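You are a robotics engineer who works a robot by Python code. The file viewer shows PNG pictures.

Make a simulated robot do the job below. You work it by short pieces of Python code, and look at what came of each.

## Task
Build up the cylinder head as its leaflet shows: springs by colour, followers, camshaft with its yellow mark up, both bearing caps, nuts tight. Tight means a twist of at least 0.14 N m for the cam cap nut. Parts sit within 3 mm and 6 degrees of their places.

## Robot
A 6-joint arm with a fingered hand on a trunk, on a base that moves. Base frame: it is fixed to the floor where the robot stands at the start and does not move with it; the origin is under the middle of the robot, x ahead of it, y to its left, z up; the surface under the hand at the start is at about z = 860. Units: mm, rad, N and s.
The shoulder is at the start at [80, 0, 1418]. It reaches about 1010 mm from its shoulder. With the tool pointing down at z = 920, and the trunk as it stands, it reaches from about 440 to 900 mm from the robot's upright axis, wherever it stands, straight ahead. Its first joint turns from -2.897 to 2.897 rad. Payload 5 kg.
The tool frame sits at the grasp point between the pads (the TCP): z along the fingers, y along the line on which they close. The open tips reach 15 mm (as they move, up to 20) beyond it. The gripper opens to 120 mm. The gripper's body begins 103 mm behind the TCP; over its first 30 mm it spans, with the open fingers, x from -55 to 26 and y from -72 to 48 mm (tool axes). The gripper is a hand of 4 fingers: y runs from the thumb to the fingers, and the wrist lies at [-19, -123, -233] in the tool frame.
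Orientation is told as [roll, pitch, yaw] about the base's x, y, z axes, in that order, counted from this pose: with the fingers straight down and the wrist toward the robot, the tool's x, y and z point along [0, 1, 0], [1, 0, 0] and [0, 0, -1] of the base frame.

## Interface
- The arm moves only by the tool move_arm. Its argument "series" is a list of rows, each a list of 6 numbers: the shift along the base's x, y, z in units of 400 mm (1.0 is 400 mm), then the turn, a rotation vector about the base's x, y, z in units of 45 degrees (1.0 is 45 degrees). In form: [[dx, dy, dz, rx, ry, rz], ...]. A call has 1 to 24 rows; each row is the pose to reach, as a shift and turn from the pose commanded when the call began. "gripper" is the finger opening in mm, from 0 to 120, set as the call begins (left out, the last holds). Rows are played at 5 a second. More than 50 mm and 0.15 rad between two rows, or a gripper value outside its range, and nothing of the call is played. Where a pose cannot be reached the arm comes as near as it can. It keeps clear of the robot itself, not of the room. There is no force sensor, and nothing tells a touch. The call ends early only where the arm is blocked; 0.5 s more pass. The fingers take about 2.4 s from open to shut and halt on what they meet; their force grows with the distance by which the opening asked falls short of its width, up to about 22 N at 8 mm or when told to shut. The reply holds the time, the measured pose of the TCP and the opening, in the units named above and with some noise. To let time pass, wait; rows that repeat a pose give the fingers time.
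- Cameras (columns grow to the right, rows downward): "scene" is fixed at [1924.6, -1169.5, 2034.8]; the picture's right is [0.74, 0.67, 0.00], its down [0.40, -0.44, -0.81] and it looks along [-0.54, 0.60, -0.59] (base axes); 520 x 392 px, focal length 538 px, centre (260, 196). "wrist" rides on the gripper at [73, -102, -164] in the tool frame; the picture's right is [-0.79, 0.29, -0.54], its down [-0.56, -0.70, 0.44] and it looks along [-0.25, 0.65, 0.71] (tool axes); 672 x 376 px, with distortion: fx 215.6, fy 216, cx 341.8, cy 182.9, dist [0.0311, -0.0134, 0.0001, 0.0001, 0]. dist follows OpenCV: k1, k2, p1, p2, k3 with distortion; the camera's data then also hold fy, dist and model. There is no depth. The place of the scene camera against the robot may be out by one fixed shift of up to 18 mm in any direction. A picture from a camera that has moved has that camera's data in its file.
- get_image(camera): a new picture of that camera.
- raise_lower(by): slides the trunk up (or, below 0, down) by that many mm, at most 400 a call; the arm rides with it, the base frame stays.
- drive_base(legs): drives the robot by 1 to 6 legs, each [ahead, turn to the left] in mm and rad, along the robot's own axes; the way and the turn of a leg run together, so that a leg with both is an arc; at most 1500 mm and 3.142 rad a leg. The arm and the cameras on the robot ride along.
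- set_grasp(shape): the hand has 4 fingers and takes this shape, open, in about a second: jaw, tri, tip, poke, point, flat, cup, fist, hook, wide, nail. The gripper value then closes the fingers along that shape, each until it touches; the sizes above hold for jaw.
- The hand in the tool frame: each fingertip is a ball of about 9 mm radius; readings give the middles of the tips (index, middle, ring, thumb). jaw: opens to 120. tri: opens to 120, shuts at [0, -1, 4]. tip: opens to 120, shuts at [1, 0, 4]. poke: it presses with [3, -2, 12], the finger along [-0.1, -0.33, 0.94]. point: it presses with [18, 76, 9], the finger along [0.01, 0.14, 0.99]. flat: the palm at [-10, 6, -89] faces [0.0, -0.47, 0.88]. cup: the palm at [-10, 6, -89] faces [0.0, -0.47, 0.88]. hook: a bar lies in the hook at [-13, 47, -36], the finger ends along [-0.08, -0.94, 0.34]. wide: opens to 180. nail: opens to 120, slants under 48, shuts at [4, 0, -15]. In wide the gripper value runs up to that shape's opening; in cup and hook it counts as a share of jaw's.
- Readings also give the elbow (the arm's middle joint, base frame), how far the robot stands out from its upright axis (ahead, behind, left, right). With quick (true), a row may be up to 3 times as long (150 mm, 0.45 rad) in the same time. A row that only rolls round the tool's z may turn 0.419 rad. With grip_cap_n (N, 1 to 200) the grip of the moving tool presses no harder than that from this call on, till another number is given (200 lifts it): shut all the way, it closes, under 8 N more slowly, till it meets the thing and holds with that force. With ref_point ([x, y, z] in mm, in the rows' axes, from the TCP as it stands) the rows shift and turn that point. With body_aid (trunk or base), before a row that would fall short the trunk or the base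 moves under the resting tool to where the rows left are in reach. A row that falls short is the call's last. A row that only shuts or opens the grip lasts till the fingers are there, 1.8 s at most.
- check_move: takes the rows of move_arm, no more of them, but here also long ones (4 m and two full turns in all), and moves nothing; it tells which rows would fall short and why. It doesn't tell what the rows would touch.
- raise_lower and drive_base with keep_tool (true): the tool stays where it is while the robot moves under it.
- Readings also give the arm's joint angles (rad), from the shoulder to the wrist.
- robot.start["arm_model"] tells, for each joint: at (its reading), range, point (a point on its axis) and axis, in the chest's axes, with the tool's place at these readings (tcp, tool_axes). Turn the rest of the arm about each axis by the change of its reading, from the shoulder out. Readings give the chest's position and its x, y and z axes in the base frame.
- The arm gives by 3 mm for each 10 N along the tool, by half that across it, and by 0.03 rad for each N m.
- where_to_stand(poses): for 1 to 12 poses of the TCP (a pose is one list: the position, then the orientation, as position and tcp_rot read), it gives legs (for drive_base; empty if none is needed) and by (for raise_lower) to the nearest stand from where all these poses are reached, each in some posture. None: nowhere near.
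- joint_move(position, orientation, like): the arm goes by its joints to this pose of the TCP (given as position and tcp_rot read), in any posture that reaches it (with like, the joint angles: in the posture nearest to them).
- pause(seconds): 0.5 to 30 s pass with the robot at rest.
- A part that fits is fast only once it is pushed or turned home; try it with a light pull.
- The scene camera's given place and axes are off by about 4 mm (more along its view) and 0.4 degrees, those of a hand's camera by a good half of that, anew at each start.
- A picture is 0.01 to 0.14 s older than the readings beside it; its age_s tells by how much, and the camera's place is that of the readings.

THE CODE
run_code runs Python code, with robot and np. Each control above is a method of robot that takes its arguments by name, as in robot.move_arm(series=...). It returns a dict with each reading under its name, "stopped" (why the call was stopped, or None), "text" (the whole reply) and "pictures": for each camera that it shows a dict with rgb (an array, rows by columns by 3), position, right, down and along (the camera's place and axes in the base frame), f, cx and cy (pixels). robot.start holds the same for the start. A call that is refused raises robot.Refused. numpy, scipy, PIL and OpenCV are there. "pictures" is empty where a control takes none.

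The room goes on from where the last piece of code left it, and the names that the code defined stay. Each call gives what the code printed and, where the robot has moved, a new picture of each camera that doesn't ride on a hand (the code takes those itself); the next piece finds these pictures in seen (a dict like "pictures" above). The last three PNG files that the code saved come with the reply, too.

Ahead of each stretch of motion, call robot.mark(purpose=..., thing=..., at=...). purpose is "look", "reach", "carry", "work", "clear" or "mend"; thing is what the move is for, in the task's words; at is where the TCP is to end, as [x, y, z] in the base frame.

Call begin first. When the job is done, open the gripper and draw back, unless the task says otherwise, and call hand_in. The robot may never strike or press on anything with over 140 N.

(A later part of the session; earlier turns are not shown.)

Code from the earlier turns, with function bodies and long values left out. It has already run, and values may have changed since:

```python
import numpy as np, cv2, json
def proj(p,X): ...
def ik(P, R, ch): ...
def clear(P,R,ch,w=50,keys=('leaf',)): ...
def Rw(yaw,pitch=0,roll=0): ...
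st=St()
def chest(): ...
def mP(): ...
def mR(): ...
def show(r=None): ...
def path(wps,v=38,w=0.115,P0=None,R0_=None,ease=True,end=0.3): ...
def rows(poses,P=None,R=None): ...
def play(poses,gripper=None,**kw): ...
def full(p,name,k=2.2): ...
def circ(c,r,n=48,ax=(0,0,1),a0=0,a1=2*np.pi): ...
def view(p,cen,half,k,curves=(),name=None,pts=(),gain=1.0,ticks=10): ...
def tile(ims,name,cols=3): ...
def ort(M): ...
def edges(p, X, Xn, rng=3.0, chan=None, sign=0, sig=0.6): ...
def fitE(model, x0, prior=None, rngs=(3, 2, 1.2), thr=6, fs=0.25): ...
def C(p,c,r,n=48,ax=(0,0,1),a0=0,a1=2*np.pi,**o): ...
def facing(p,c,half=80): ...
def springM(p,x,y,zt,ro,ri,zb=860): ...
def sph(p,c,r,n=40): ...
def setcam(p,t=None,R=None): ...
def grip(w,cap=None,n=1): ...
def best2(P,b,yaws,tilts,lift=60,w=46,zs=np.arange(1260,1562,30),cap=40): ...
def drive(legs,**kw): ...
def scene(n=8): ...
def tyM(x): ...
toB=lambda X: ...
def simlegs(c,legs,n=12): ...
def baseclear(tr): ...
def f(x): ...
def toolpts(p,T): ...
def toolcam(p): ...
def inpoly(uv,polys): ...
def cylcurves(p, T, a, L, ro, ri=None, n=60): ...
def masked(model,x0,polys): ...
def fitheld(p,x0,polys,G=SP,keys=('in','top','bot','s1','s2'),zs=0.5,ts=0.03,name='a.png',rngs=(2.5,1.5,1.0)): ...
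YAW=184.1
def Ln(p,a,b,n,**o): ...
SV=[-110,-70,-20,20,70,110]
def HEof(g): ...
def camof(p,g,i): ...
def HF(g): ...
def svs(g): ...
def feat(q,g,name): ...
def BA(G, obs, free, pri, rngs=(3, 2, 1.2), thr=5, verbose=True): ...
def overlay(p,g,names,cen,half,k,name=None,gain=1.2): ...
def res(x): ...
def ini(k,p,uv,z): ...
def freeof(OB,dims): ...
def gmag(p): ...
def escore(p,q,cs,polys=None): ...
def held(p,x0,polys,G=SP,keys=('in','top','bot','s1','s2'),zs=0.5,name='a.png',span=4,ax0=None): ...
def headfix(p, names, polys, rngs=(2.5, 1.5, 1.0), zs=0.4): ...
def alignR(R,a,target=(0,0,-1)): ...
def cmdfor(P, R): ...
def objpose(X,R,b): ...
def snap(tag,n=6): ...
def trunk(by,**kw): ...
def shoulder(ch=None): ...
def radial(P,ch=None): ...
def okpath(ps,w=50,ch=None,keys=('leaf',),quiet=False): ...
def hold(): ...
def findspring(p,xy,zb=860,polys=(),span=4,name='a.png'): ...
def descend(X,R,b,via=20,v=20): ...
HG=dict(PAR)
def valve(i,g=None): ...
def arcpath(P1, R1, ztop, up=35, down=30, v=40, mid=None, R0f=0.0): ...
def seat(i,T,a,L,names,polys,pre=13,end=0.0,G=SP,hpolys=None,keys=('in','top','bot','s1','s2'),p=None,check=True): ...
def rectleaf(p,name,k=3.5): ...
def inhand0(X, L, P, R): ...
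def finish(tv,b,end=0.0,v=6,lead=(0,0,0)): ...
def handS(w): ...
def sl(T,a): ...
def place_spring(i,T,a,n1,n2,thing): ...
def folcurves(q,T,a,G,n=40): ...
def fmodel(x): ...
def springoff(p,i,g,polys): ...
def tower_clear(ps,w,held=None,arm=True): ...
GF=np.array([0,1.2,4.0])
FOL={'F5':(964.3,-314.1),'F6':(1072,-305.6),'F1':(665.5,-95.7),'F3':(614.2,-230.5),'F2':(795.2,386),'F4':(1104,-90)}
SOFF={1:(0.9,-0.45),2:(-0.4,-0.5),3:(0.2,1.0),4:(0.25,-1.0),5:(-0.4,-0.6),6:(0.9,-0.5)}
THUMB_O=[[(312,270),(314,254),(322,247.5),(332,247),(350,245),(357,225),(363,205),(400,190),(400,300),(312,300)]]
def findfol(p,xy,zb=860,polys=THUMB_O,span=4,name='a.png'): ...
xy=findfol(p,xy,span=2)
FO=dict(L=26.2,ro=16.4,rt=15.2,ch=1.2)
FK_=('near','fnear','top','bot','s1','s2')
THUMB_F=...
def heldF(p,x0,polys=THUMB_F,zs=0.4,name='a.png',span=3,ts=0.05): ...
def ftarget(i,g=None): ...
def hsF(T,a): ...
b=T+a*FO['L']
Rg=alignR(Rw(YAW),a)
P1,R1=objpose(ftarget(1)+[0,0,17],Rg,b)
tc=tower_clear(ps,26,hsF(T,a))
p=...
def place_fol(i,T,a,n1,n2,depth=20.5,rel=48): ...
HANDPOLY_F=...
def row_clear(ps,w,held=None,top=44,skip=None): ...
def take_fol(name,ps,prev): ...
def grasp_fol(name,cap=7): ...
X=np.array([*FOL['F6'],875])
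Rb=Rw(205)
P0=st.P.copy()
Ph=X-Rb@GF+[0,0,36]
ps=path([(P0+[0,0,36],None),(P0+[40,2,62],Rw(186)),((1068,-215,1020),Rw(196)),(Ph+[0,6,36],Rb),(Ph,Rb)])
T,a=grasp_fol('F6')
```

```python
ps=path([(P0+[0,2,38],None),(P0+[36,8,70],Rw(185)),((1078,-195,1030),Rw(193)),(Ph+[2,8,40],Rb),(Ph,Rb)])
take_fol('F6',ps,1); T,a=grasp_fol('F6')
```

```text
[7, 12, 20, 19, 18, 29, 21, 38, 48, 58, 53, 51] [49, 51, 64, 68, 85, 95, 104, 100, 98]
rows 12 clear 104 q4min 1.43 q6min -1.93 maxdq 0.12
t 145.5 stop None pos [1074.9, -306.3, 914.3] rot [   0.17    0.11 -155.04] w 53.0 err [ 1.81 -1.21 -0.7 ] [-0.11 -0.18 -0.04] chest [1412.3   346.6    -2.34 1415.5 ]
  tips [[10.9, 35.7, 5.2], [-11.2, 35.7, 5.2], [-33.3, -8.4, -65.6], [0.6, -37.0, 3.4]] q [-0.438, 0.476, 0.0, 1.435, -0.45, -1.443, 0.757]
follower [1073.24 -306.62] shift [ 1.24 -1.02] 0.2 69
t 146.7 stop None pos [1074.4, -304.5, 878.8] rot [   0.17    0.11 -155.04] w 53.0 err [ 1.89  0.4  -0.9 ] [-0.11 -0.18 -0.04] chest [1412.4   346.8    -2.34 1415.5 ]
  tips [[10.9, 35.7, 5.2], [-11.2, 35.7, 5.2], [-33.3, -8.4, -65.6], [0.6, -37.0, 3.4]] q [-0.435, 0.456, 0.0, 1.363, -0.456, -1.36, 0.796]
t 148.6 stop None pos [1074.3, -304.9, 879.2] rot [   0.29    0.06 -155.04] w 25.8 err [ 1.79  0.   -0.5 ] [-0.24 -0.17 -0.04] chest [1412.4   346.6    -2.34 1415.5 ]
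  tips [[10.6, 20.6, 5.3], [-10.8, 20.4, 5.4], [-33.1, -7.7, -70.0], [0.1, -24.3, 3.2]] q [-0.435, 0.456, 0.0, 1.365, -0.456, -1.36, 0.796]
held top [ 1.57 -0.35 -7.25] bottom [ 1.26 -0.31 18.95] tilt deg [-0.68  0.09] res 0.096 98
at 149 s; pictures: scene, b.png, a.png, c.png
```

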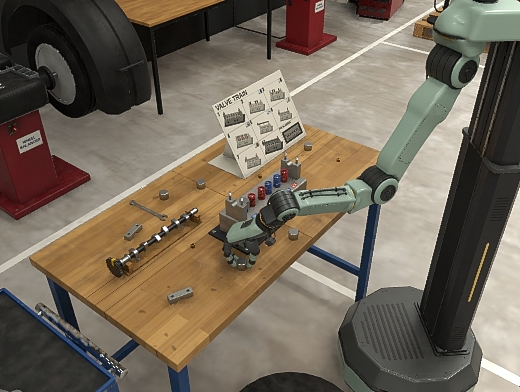

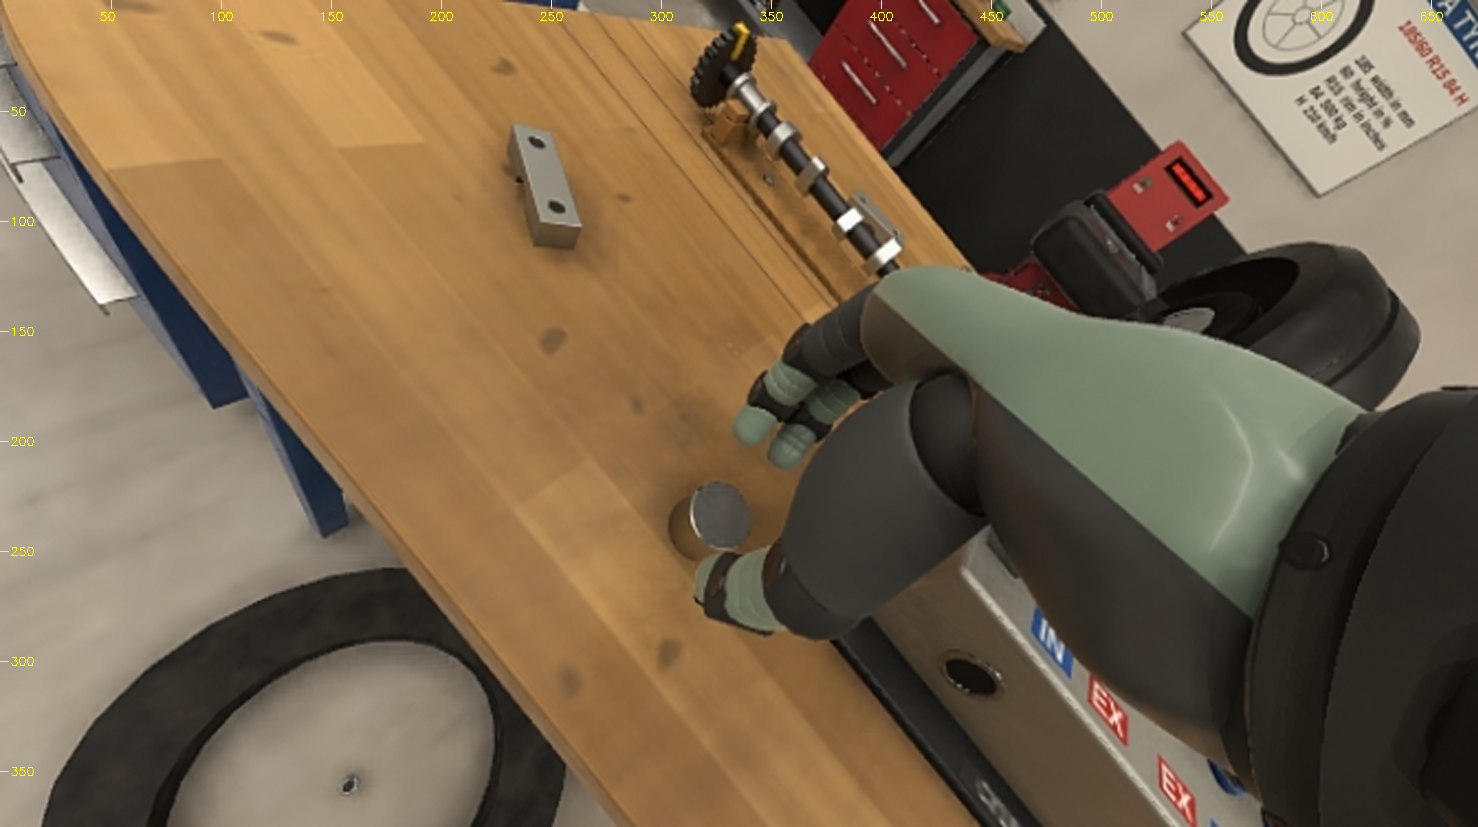

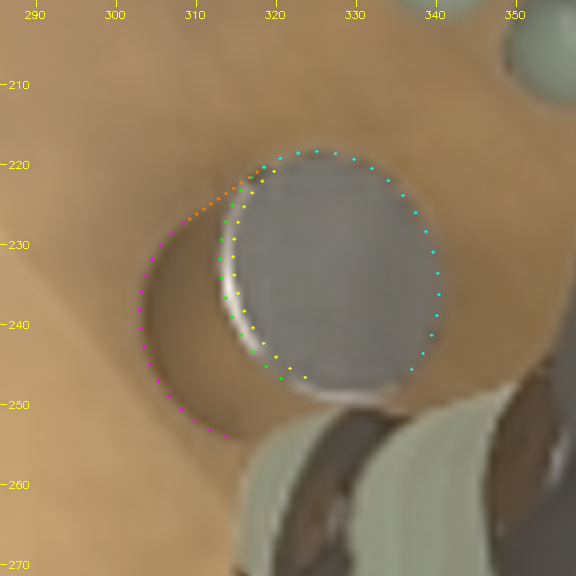

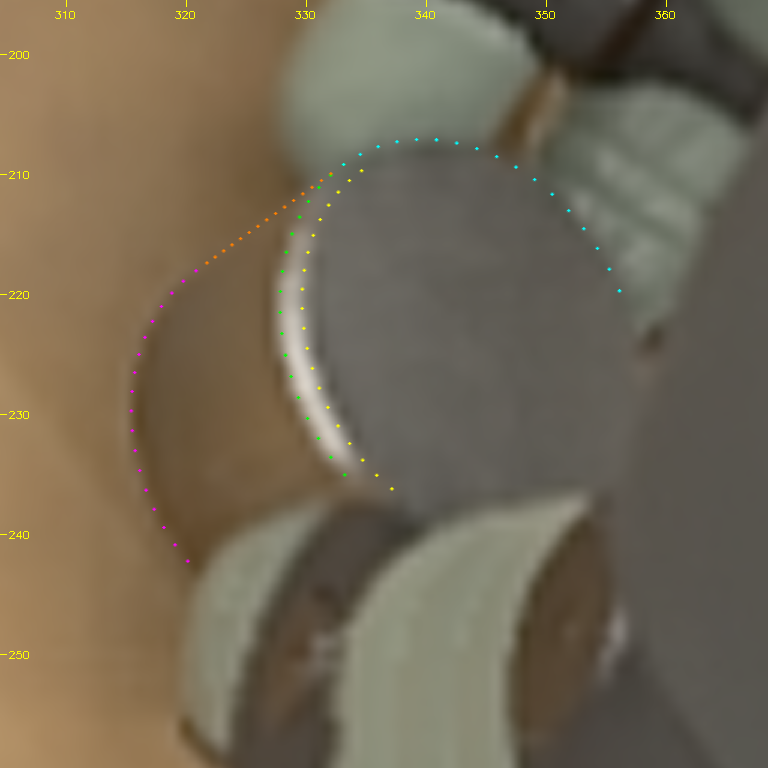

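```python
def carry_fol(i,T,a,mids,yaw=None,roll=0):
    b=T+a*FO['L']; Rg=alignR(Rw(yaw or YAW,0,roll),a); P1,R1=objpose(ftarget(i)+[0,0,17],Rg,b)
    ps=path(mids(st.P.copy(),P1,R1)+[(P1,R1)]); tc=tower_clear(ps,26,hsF(T,a)); rc=row_clear(ps,26,hsF(T,a)); print(tc,rc)
    robot.mark(purpose='carry',thing='follower',at=[float(P1[0]),float(P1[1]),983])
    assert okpath(ps,26) and min(tc)>5 and min(rc)>5
    play(ps); show(); p=snap(f'f{i}hover'); full(p,'c.png'); return heldF(p,sl(T,a))[:2]
T,a=carry_fol(2,T,a,lambda P0,P1,R1:[(P0+[0,0,40],None),((1072,-230,1000),Rw(196)),((1040,-145,1040),Rw(187)),(P1+[22,0,17],R1)])
print(place_fol(2,T,a,['L1','L2','L3','L4','L5','T-','S-+','S--'],['L1','L2','L3','L4','T-','S-+']))
```

```text
[50, 51, 50, 37, 25, 17, 21, 36, 46, 52, 52, 50] [95, 98, 97, 83, 73, 62, 57, 56, 39, 27, 17, 10]
rows 12 clear 103 q4min 1.38 q6min -1.93 maxdq 0.11
t 151.5 stop None pos [956.4, -130.1, 1022.5] rot [   0.4     0.   -175.55] w 25.5 err [ 1.41  0.07 -0.04] [ 0.03 -0.06  0.3 ] chest [1412.3   346.6    -2.34 1415.5 ]
  tips [[10.6, 20.6, 5.3], [-10.8, 20.4, 5.4], [-32.6, -4.4, -78.3], [0.1, -24.3, 3.2]] q [-0.145, 0.412, 0.0, 1.888, -0.49, -1.812, 0.635]
held top [ 1.67 -0.66 -7.56] bottom [ 1.21 -0.69 18.63] tilt deg [-1.02 -0.06] res 0.09 96
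res [('f2hover', 188, 0.18)]
head [951.92, -61.08, 945.67, 3.98]
off at hover [ 0.8   0.03 18.21]
held top [ 1.82 -0.71 -7.76] bottom [ 1.19 -0.88 18.43] tilt deg [-1.38 -0.38] res 0.08 94
res [('f2low', 139, 0.12)]
head [952.19, -60.8, 945.39, 4.05]
by picture [ 0.31 -0.05  4.8 ]
t 154.2 stop None pos [956.1, -130.6, 983.2] rot [   1.09   -0.17 -176.01] w 24.3 err [ 2.21 -0.65  0.19] [-0.05  0.05 -0.16] chest [1412.6   346.7    -2.34 1415.6 ]
  tips [[12.2, 20.0, 5.8], [-10.8, 20.4, 5.4], [-32.6, -4.4, -78.3], [-1.0, -23.6, 3.7]] q [-0.14, 0.358, 0.0, 1.84, -0.476, -1.716, 0.695]
held top [ 1.93 -1.46 -8.67] bottom [ 1.44 -1.52 17.53] tilt deg [-1.08 -0.12] res 0.095 96
res [('f2down', 143, 0.11)]
head [953.05, -62.04, 945.35, 4.06]
true off [  0.08   0.1  -19.66]
res [('f2rel', 143, 0.18)]
head [953.07, -62.02, 945.42, 4.03]
rests with top at [ 0.69 -0.69 46.87] 0.16
True
at 156 s; pictures: scene, c.png, a.png, b.png
```

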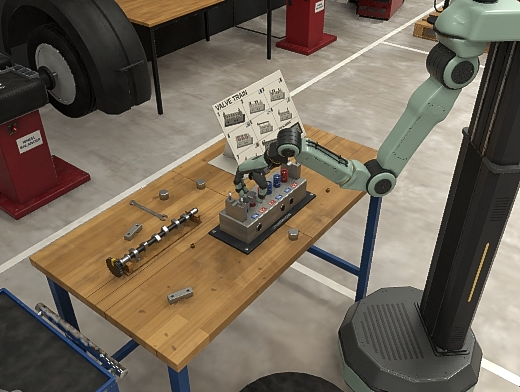

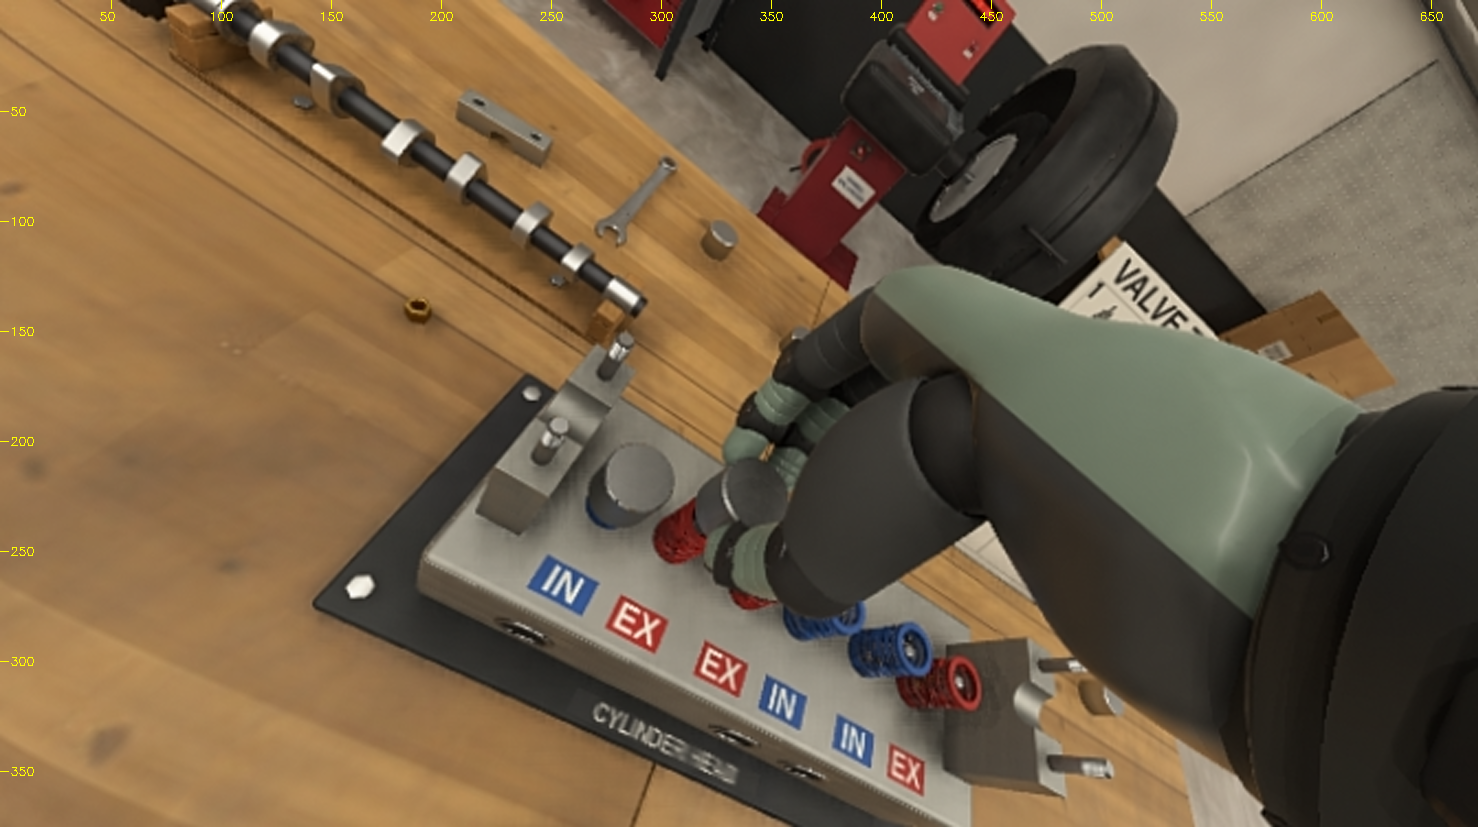

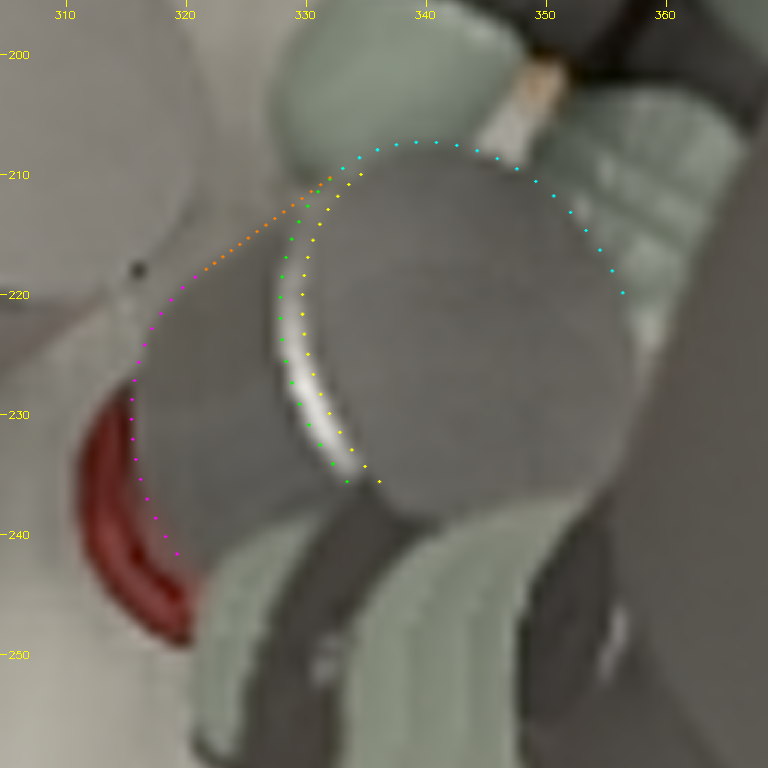

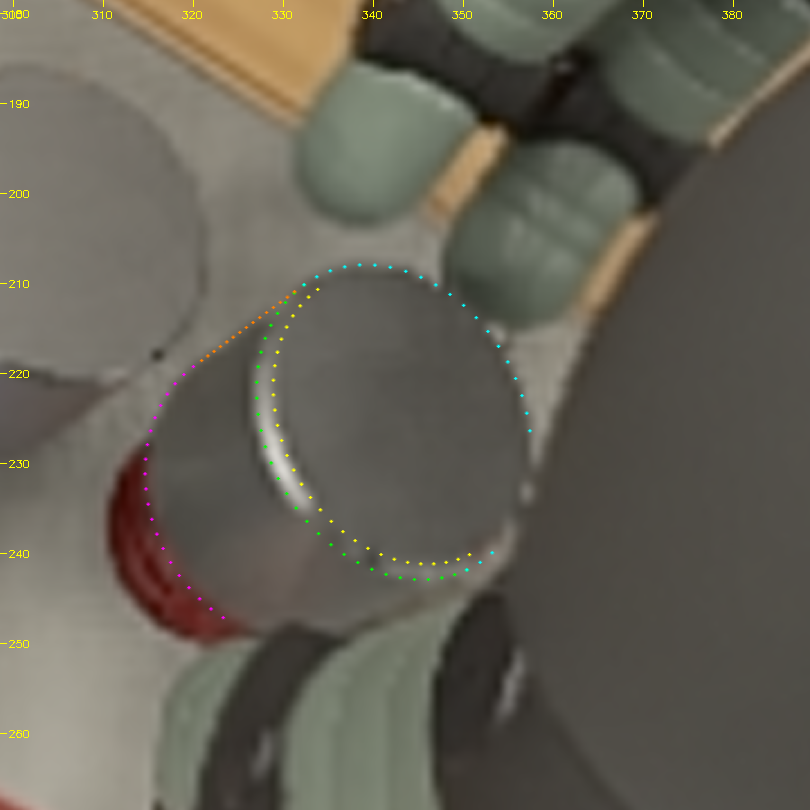

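```python
X=np.array([*FOL['F4'],875]); Rb=Rw(190); P0=st.P.copy(); Ph=X-Rb@GF+[0,0,36]
ps=path([(P0+[0,0,30],None),(P0+[40,8,42],Rw(185)),((1078,-98,990),Rw(188)),(Ph+[-2,0,25],Rb),(Ph,Rb)])
take_fol('F4',ps,2); T,a=grasp_fol('F4')
```

```text
[36, 50, 56, 59, 44, 35, 30, 20, 19] [21, 38, 49, 61, 64, 65]
rows 9 clear 60 q4min 1.85 q6min -1.9 maxdq 0.09
t 158.0 stop None pos [1106.6, -91.5, 916.5] rot [   0.     -0.06 -169.94] w 51.9 err [ 1.42 -1.71  1.5 ] [-0.01  0.06  0.06] chest [1412.5   346.7    -2.34 1415.5 ]
  tips [[11.0, 35.1, 5.5], [-10.7, 36.0, 5.5], [-32.8, -8.4, -65.9], [-0.2, -37.2, 4.0]] q [-0.393, 0.033, 0.0, 2.07, -0.546, -1.703, 0.838]
follower [1104.47  -89.2 ] shift [0.47 0.8 ] 0.19 66
t 159.0 stop None pos [1105.1, -87.4, 877.8] rot [   0.     -0.06 -169.94] w 51.9 err [ 0.86 -0.12  0.3 ] [-0.01  0.06  0.06] chest [1412.5   346.8    -2.34 1415.5 ]
  tips [[11.0, 35.1, 5.5], [-10.7, 36.0, 5.5], [-32.8, -8.4, -65.9], [-0.2, -37.2, 4.0]] q [-0.387, -0.01, 0.0, 1.998, -0.539, -1.604, 0.892]
t 160.5 stop None pos [1105.1, -87.6, 878.2] rot [   0.     -0.06 -169.94] w 25.5 err [ 0.86 -0.32  0.7 ] [-0.01  0.06  0.06] chest [1412.5   346.6    -2.34 1415.5 ]
  tips [[10.7, 22.4, 5.2], [-11.4, 21.7, 4.9], [-33.2, -8.0, -68.6], [-0.2, -23.3, 3.9]] q [-0.387, -0.01, 0.0, 2.0, -0.539, -1.604, 0.892]
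held top [ 1.49  1.43 -8.26] bottom [ 1.44  1.37 17.94] tilt deg [-0.11 -0.14] res 0.092 97
at 161 s; pictures: scene, b.png, a.png, c.png
```

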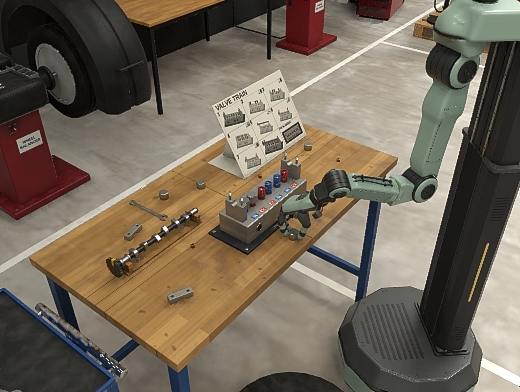

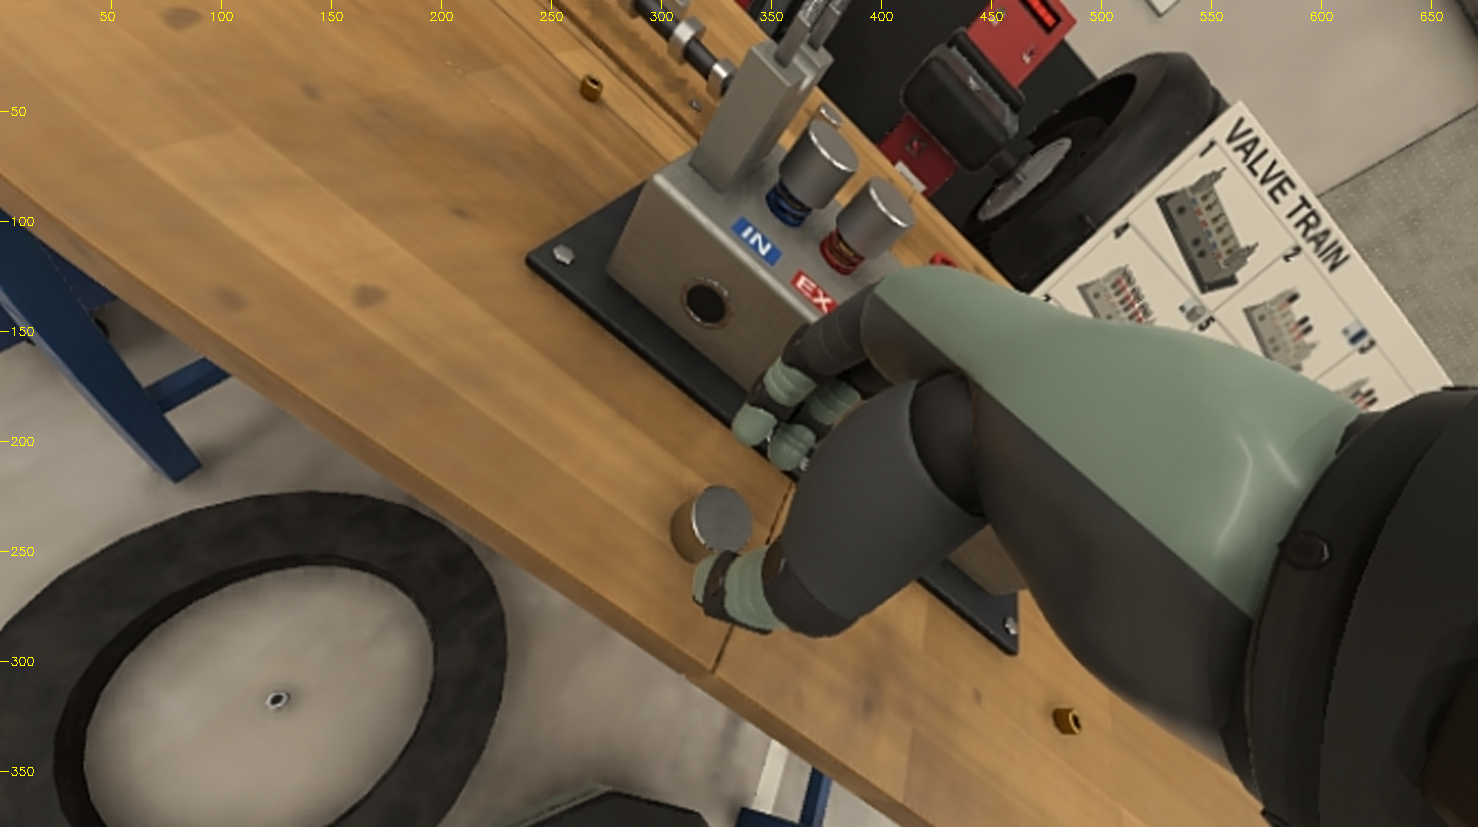

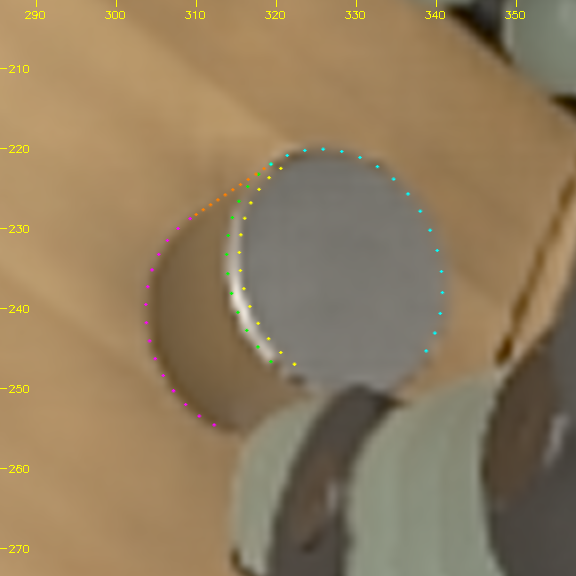

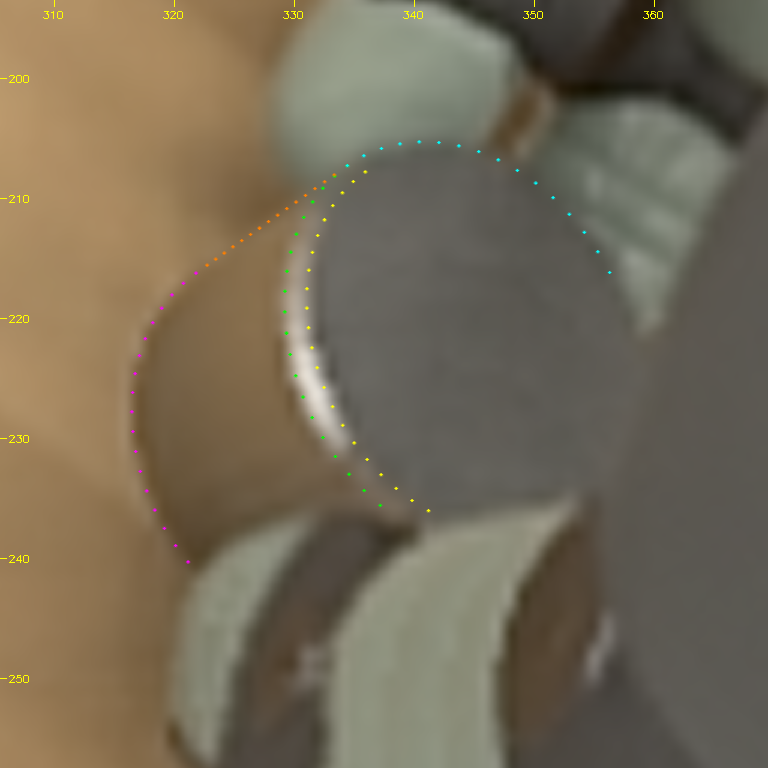

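```python
T,a=carry_fol(3,T,a,lambda P0,P1,R1:[(P0+[0,0,45],None),((1078,-86,990),Rw(187)),((1020,-82,1028),Rw(185)),(P1+[22,0,12],R1)])
print(place_fol(3,T,a,['L1','L2','L3','L4','L5','T-','S-+','S--'],['L1','L2','L3','L4','L5','T-','S-+'],depth=21))
```

```text
[26, 26, 36, 45, 52, 60, 64, 59, 53] [71, 71, 65, 52, 48, 34, 23, 15, 8]
rows 9 clear 56 q4min 2.01 q6min -1.93 maxdq 0.09
t 162.8 stop None pos [958.3, -77.8, 1022.2] rot [   0.23    0.11 -176.07] w 25.8 err [3.51 0.56 1.87] [-0.11 -0.2  -0.11] chest [1412.3   346.5    -2.34 1415.5 ]
  tips [[10.7, 22.4, 5.2], [-12.2, 20.8, 4.7], [-33.6, -5.5, -78.0], [-0.1, -23.1, 2.8]] q [-0.08, 0.332, 0.0, 2.019, -0.469, -1.845, 0.567]
held top [ 1.35  1.65 -8.56] bottom [ 0.7   1.04 17.63] tilt deg [-1.41 -1.34] res 0.096 101
res [('f3hover', 186, 0.11)]
head [952.57, -60.68, 945.75, 3.78]
off at hover [ 3.27  0.99 18.82]
held top [ 1.42  1.41 -8.82] bottom [ 0.86  0.56 17.36] tilt deg [-1.23 -1.85] res 0.083 101
res [('f3low', 162, 0.11)]
head [952.89, -60.97, 945.09, 3.95]
by picture [-0.99 -1.27  2.69]
t 165.8 stop None pos [953.7, -77.8, 982.1] rot [   1.2    -1.49 -176.01] w 25.7 err [ 0.76 -0.11  0.33] [ 0.09 -0.04 -0.04] chest [1412.2   346.5    -2.34 1415.5 ]
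  tips [[10.7, 22.4, 5.2], [-12.2, 20.8, 4.7], [-33.6, -5.5, -78.0], [-0.1, -23.1, 2.8]] q [-0.077, 0.26, 0.0, 1.977, -0.457, -1.71, 0.628]
held top [  1.94   0.98 -10.15] bottom [ 0.98  0.77 16.03] tilt deg [-2.09 -0.46] res 0.1 88
res [('f3down', 164, 0.19)]
head [951.93, -60.35, 945.18, 3.94]
true off [ -0.9    0.11 -19.07]
res [('f3rel', 164, 0.19)]
head [951.97, -60.35, 945.31, 3.94]
rests with top at [ 2.21  0.03 47.47] 0.15
True
at 167 s; pictures: scene, c.png, a.png, b.png
```

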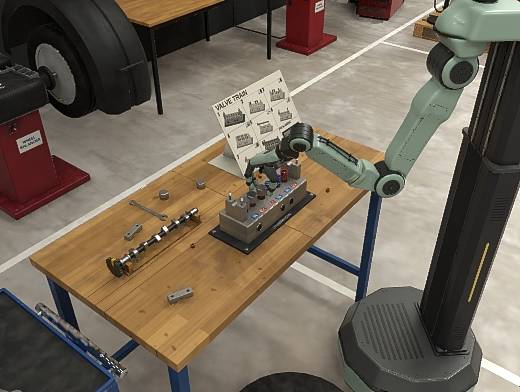

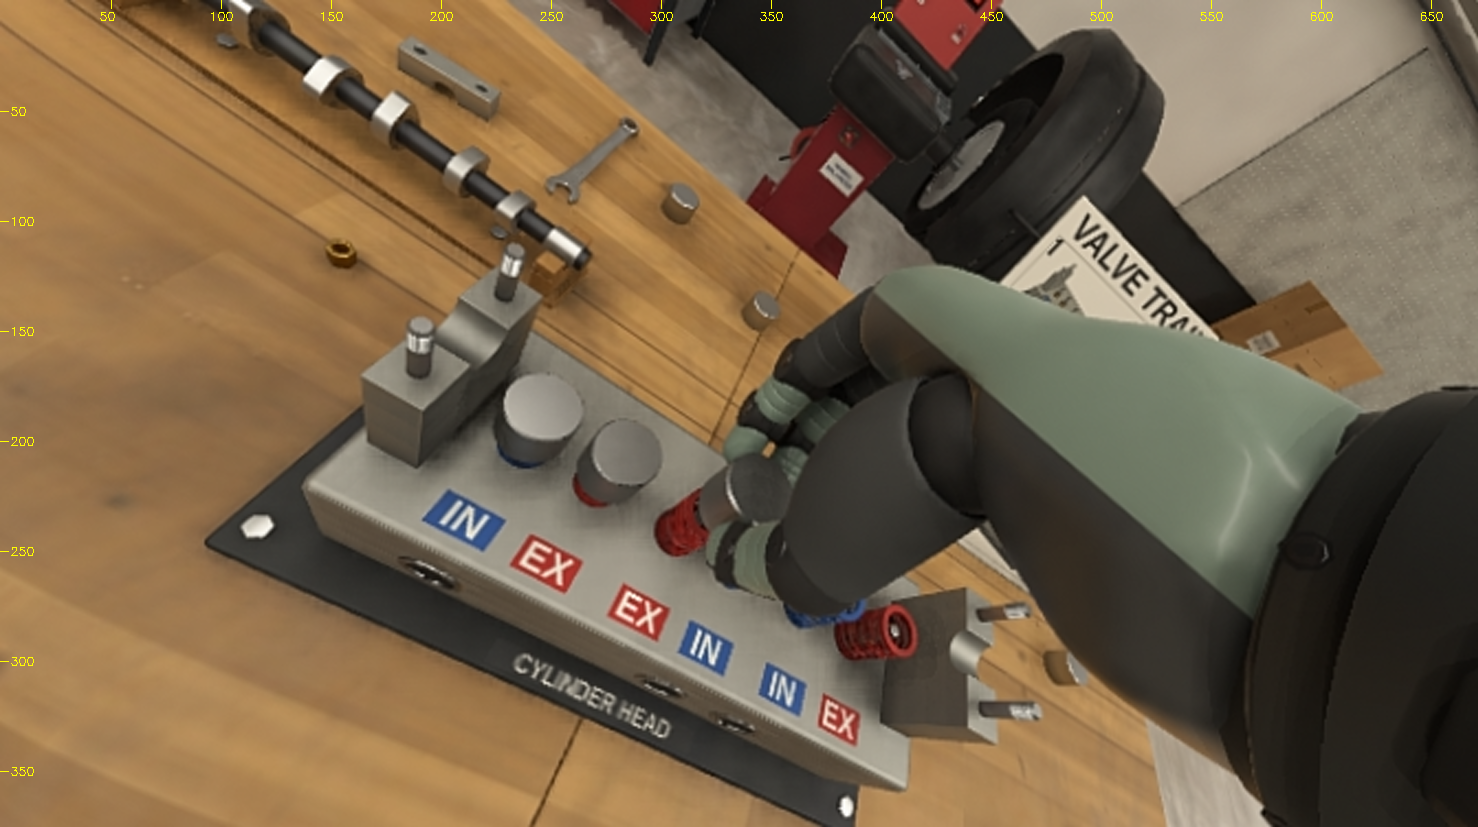

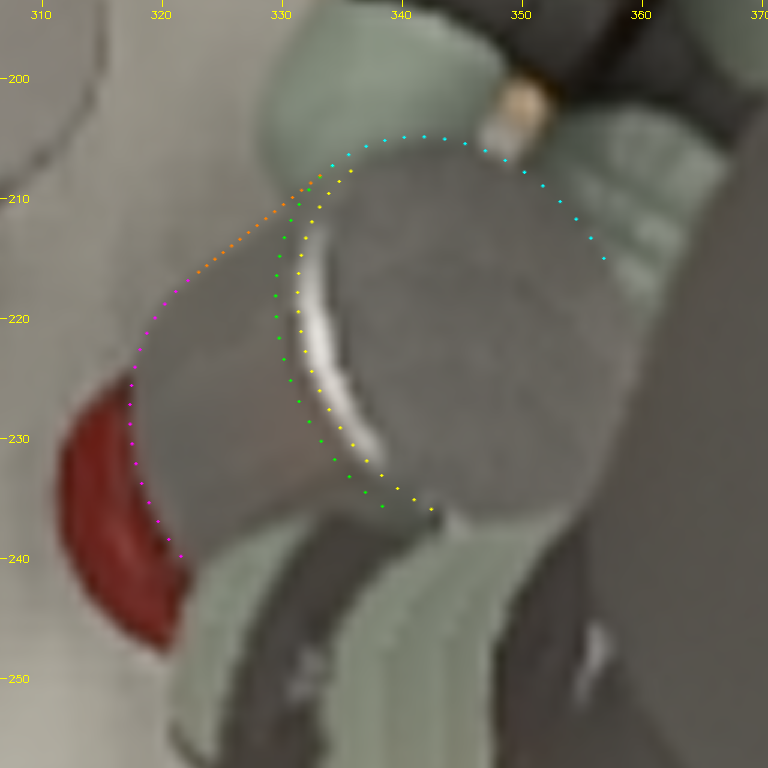

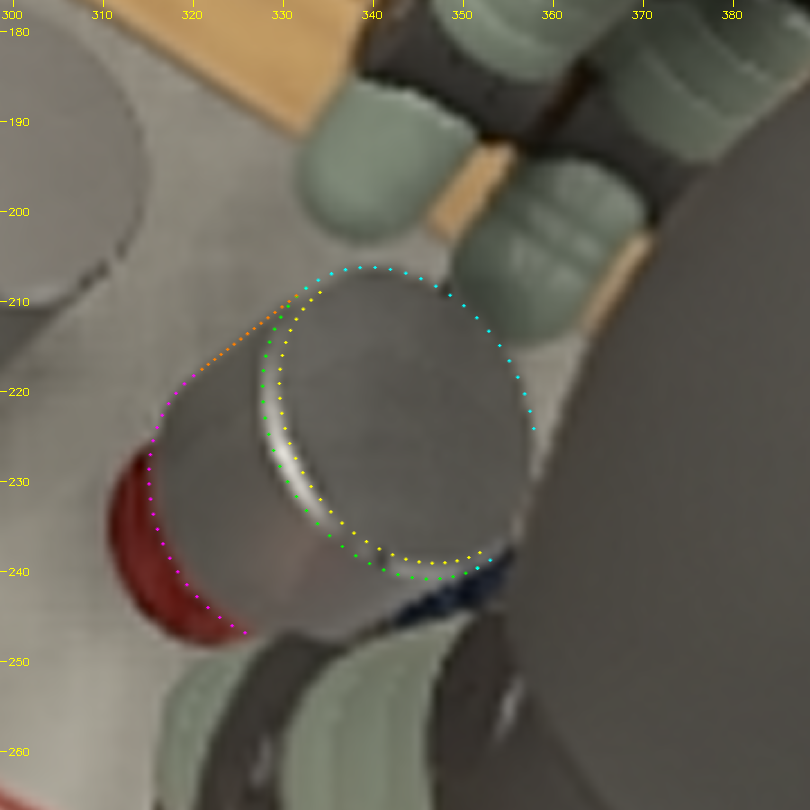

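```python
FO=dict(L=26.2,ro=16.5,rt=15.3,ch=1.2)
heldF.__defaults__=(THUMB_F,0.15,'a.png',3,0.05)
X=np.array([*FOL['F1'],875]); Rb=Rw(197); P0=st.P.copy(); Ph=X-Rb@GF+[0,0,36]
ps=path([(P0+[0,0,30],None),(P0+[-45,-2,46],Rw(186)),((770,-92,1000),Rw(194)),(Ph+[8,0,28],Rb),(Ph,Rb)]); print(ik(X-Rb@GF,Rb,chest()),clear(X-Rb@GF,Rb,chest()))
take_fol('F1',ps,3); T,a=grasp_fol('F1')
```

```text
[ 0.29  0.84  0.    0.66 -0.17 -0.88  0.29] 69.17377707269185
[34, 57, 67, 66, 62, 70, 67, 57, 53, 53, 51, 50] [30, 56, 85, 113, 141, 163, 165, 159, 155]
rows 12 clear 73 q4min 0.81 q6min -1.79 maxdq 0.19
t 170.1 stop None pos [669.4, -95.0, 914.6] rot [   0.29    0.17 -162.95] w 52.4 err [ 2.75  0.35 -0.4 ] [-0.22 -0.25  0.05] chest [1412.3   346.8    -2.34 1415.5 ]
  tips [[11.6, 36.3, 6.0], [-12.0, 35.3, 4.6], [-32.1, -8.3, -65.9], [-0.2, -37.2, 2.5]] q [0.286, 0.815, 0.0, 0.82, -0.15, -1.009, 0.258]
follower [665.83 -95.42] shift [0.33 0.28] 0.2 67
t 171.3 stop None pos [664.8, -96.1, 879.5] rot [   0.29    0.06 -162.95] w 52.4 err [ 0.6 -0.7  0.1] [-0.26 -0.14  0.05] chest [1412.1   346.8    -2.34 1415.5 ]
  tips [[11.6, 36.3, 6.0], [-12.0, 35.3, 4.6], [-32.1, -8.3, -65.9], [-0.2, -37.2, 2.5]] q [0.29, 0.845, 0.0, 0.661, -0.162, -0.878, 0.281]
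t 172.8 stop None pos [665.1, -95.4, 879.5] rot [   0.29    0.06 -162.89] w 23.3 err [ 0.9 -0.   0.1] [-0.26 -0.14  0.11] chest [1412.2   346.7    -2.34 1415.5 ]
  tips [[10.5, 18.9, 4.9], [-12.3, 18.4, 4.8], [-33.0, -8.3, -68.4], [-0.1, -26.2, 4.2]] q [0.29, 0.845, 0.0, 0.658, -0.162, -0.876, 0.281]
held top [ 0.61 -1.08 -6.73] bottom [ 0.58 -0.74 19.46] tilt deg [-0.06  0.75] res 0.092 98
at 173 s; pictures: scene, b.png, a.png, c.png
```

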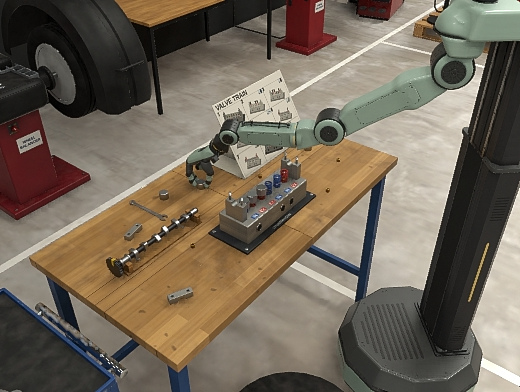

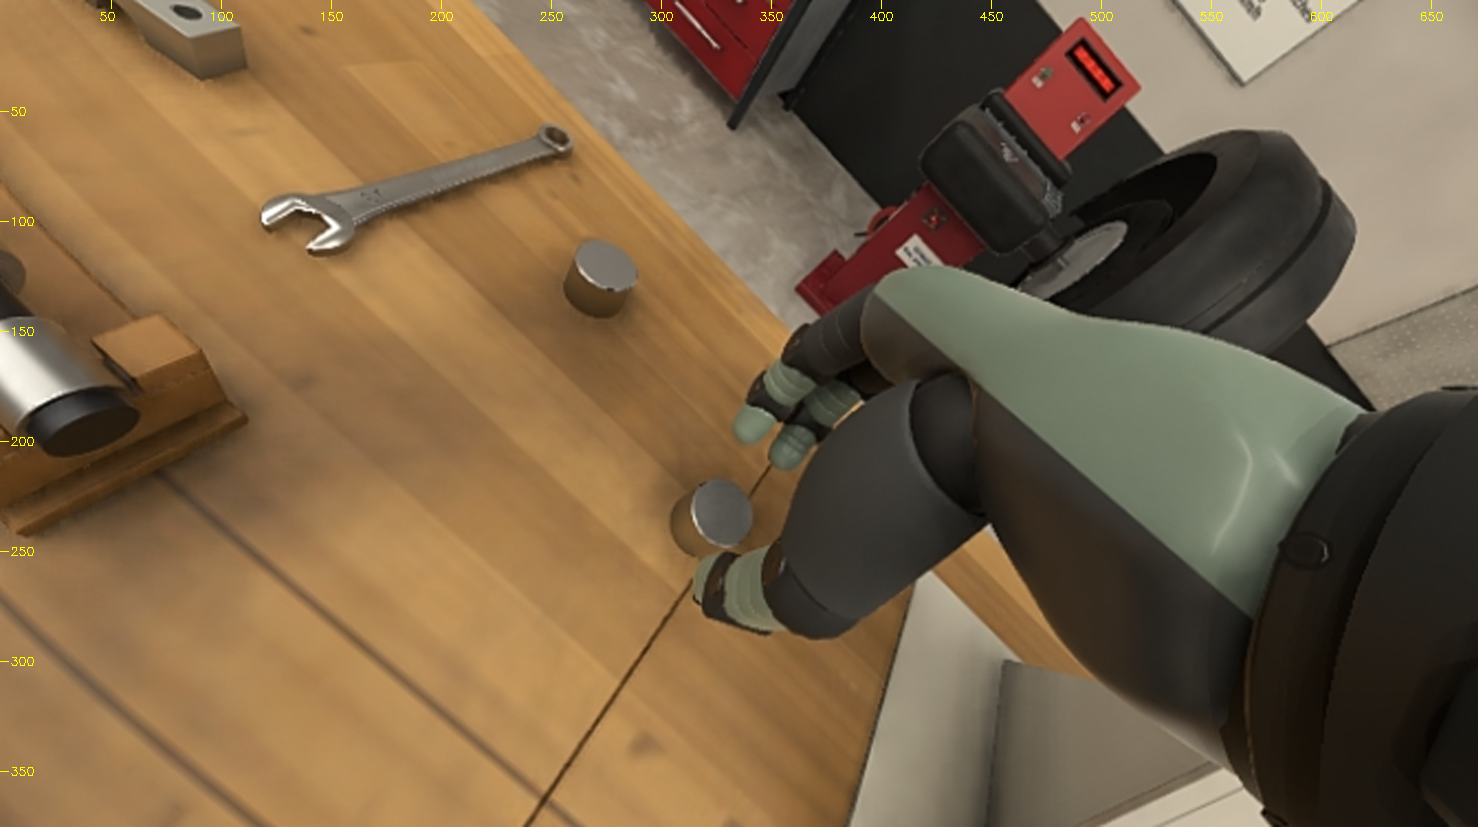

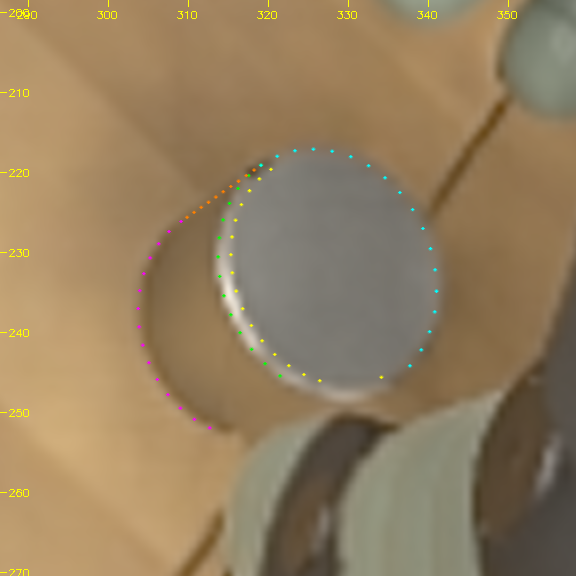

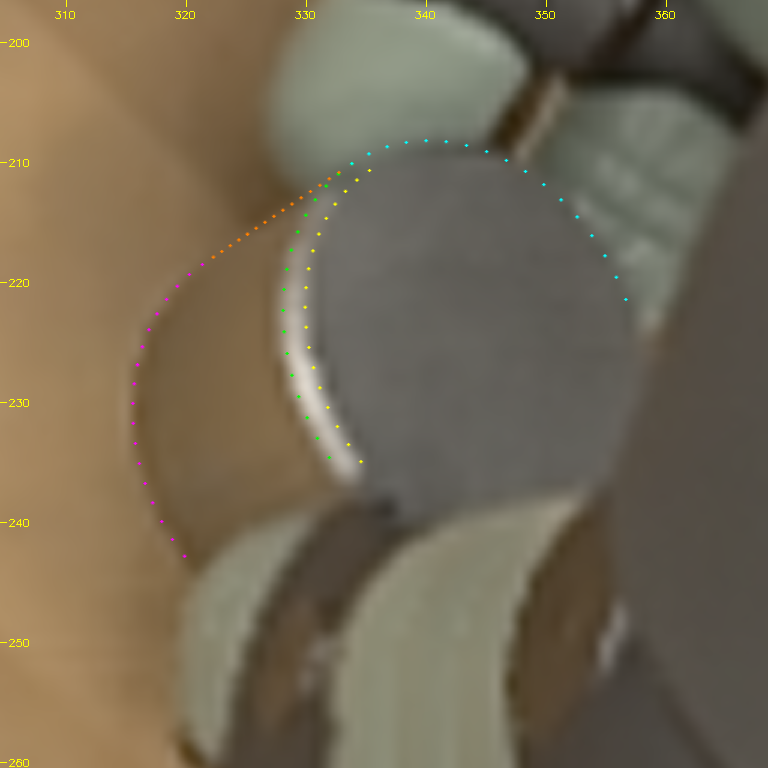

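```python
T,a=carry_fol(4,T,a,lambda P0,P1,R1:[(P0+[0,0,35],None),((760,-78,1000),Rw(193)),((880,-50,1036),Rw(186)),(P1+[-22,-2,13],R1)])
print(place_fol(4,T,a,['L1','L2','L3','L4','L5','L6','T-','S-+','S--'],['L1','L2','L3','L4','L5','T-','S-+'],depth=21))
X=np.array([*FOL['F2'],875]); print(radial(X))
for yw in (150,165,180,195,210): print(yw,[round(clear(X-Rw(yw)@GF+[0,0,h],Rw(yw),chest(),54)) for h in (0,36,100)])
```

```text
[47, 52, 51, 51, 57, 68, 83, 73, 67, 66, 60, 53] [147, 159, 163, 161, 143, 118, 95, 68, 42, 25, 16, 9]
rows 12 clear 71 q4min 0.7 q6min -1.86 maxdq 0.21
t 175.7 stop None pos [952.3, -42.2, 1024.3] rot [  -0.11    0.52 -175.84] w 22.9 err [ 2.62 -0.38  1.84] [-0.1   0.11  0.17] chest [1412.5   346.7    -2.34 1415.5 ]
  tips [[10.5, 18.9, 4.9], [-10.4, 18.8, 5.6], [-33.5, -4.9, -76.4], [-0.1, -26.2, 4.2]] q [-0.009, 0.295, 0.0, 2.089, -0.431, -1.861, 0.503]
held top [ 1.04 -1.27 -6.78] bottom [ 0.43 -1.09 19.42] tilt deg [-1.34  0.41] res 0.078 95
res [('f4hover', 207, 0.11)]
head [952.73, -61.18, 946.11, 3.89]
off at hover [ 1.97 -0.28 18.78]
held top [ 0.49 -1.26 -6.81] bottom [ 0.61 -1.29 19.39] tilt deg [ 0.27 -0.07] res 0.096 92
res [('f4low', 165, 0.11)]
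head [952.52, -61.54, 944.96, 3.93]
by picture [-0.52 -0.03  2.78]
t 178.7 stop None pos [948.4, -41.4, 984.5] rot [   1.26    0.63 -175.73] w 22.4 err [ 0.16 -0.38  0.62] [-0.   -0.11  0.27] chest [1412.3   346.7    -2.34 1415.5 ]
  tips [[10.5, 18.9, 4.9], [-11.4, 19.9, 5.0], [-33.5, -4.9, -76.4], [0.1, -25.3, 4.4]] q [0.005, 0.23, 0.0, 2.044, -0.396, -1.745, 0.555]
held top [ 1.05 -2.31 -8.58] bottom [ 0.82 -2.35 17.62] tilt deg [-0.5 -0.1] res 0.103 91
res [('f4down', 166, 0.13)]
head [951.6, -61.32, 945.59, 3.9]
true off [  0.54  -0.05 -18.66]
res [('f4rel', 166, 0.11)]
head [951.58, -61.31, 945.5, 3.94]
rests with top at [ 1.76 -1.23 46.82] 0.12
True
(np.float64(170.22630415201246), np.float64(570.1231164746846))
150 [16, 34, 66]
165 [12, 31, 63]
180 [12, 31, 63]
195 [12, 30, 62]
210 [14, 32, 64]
at 180 s; pictures: scene, c.png, a.png, b.png
```

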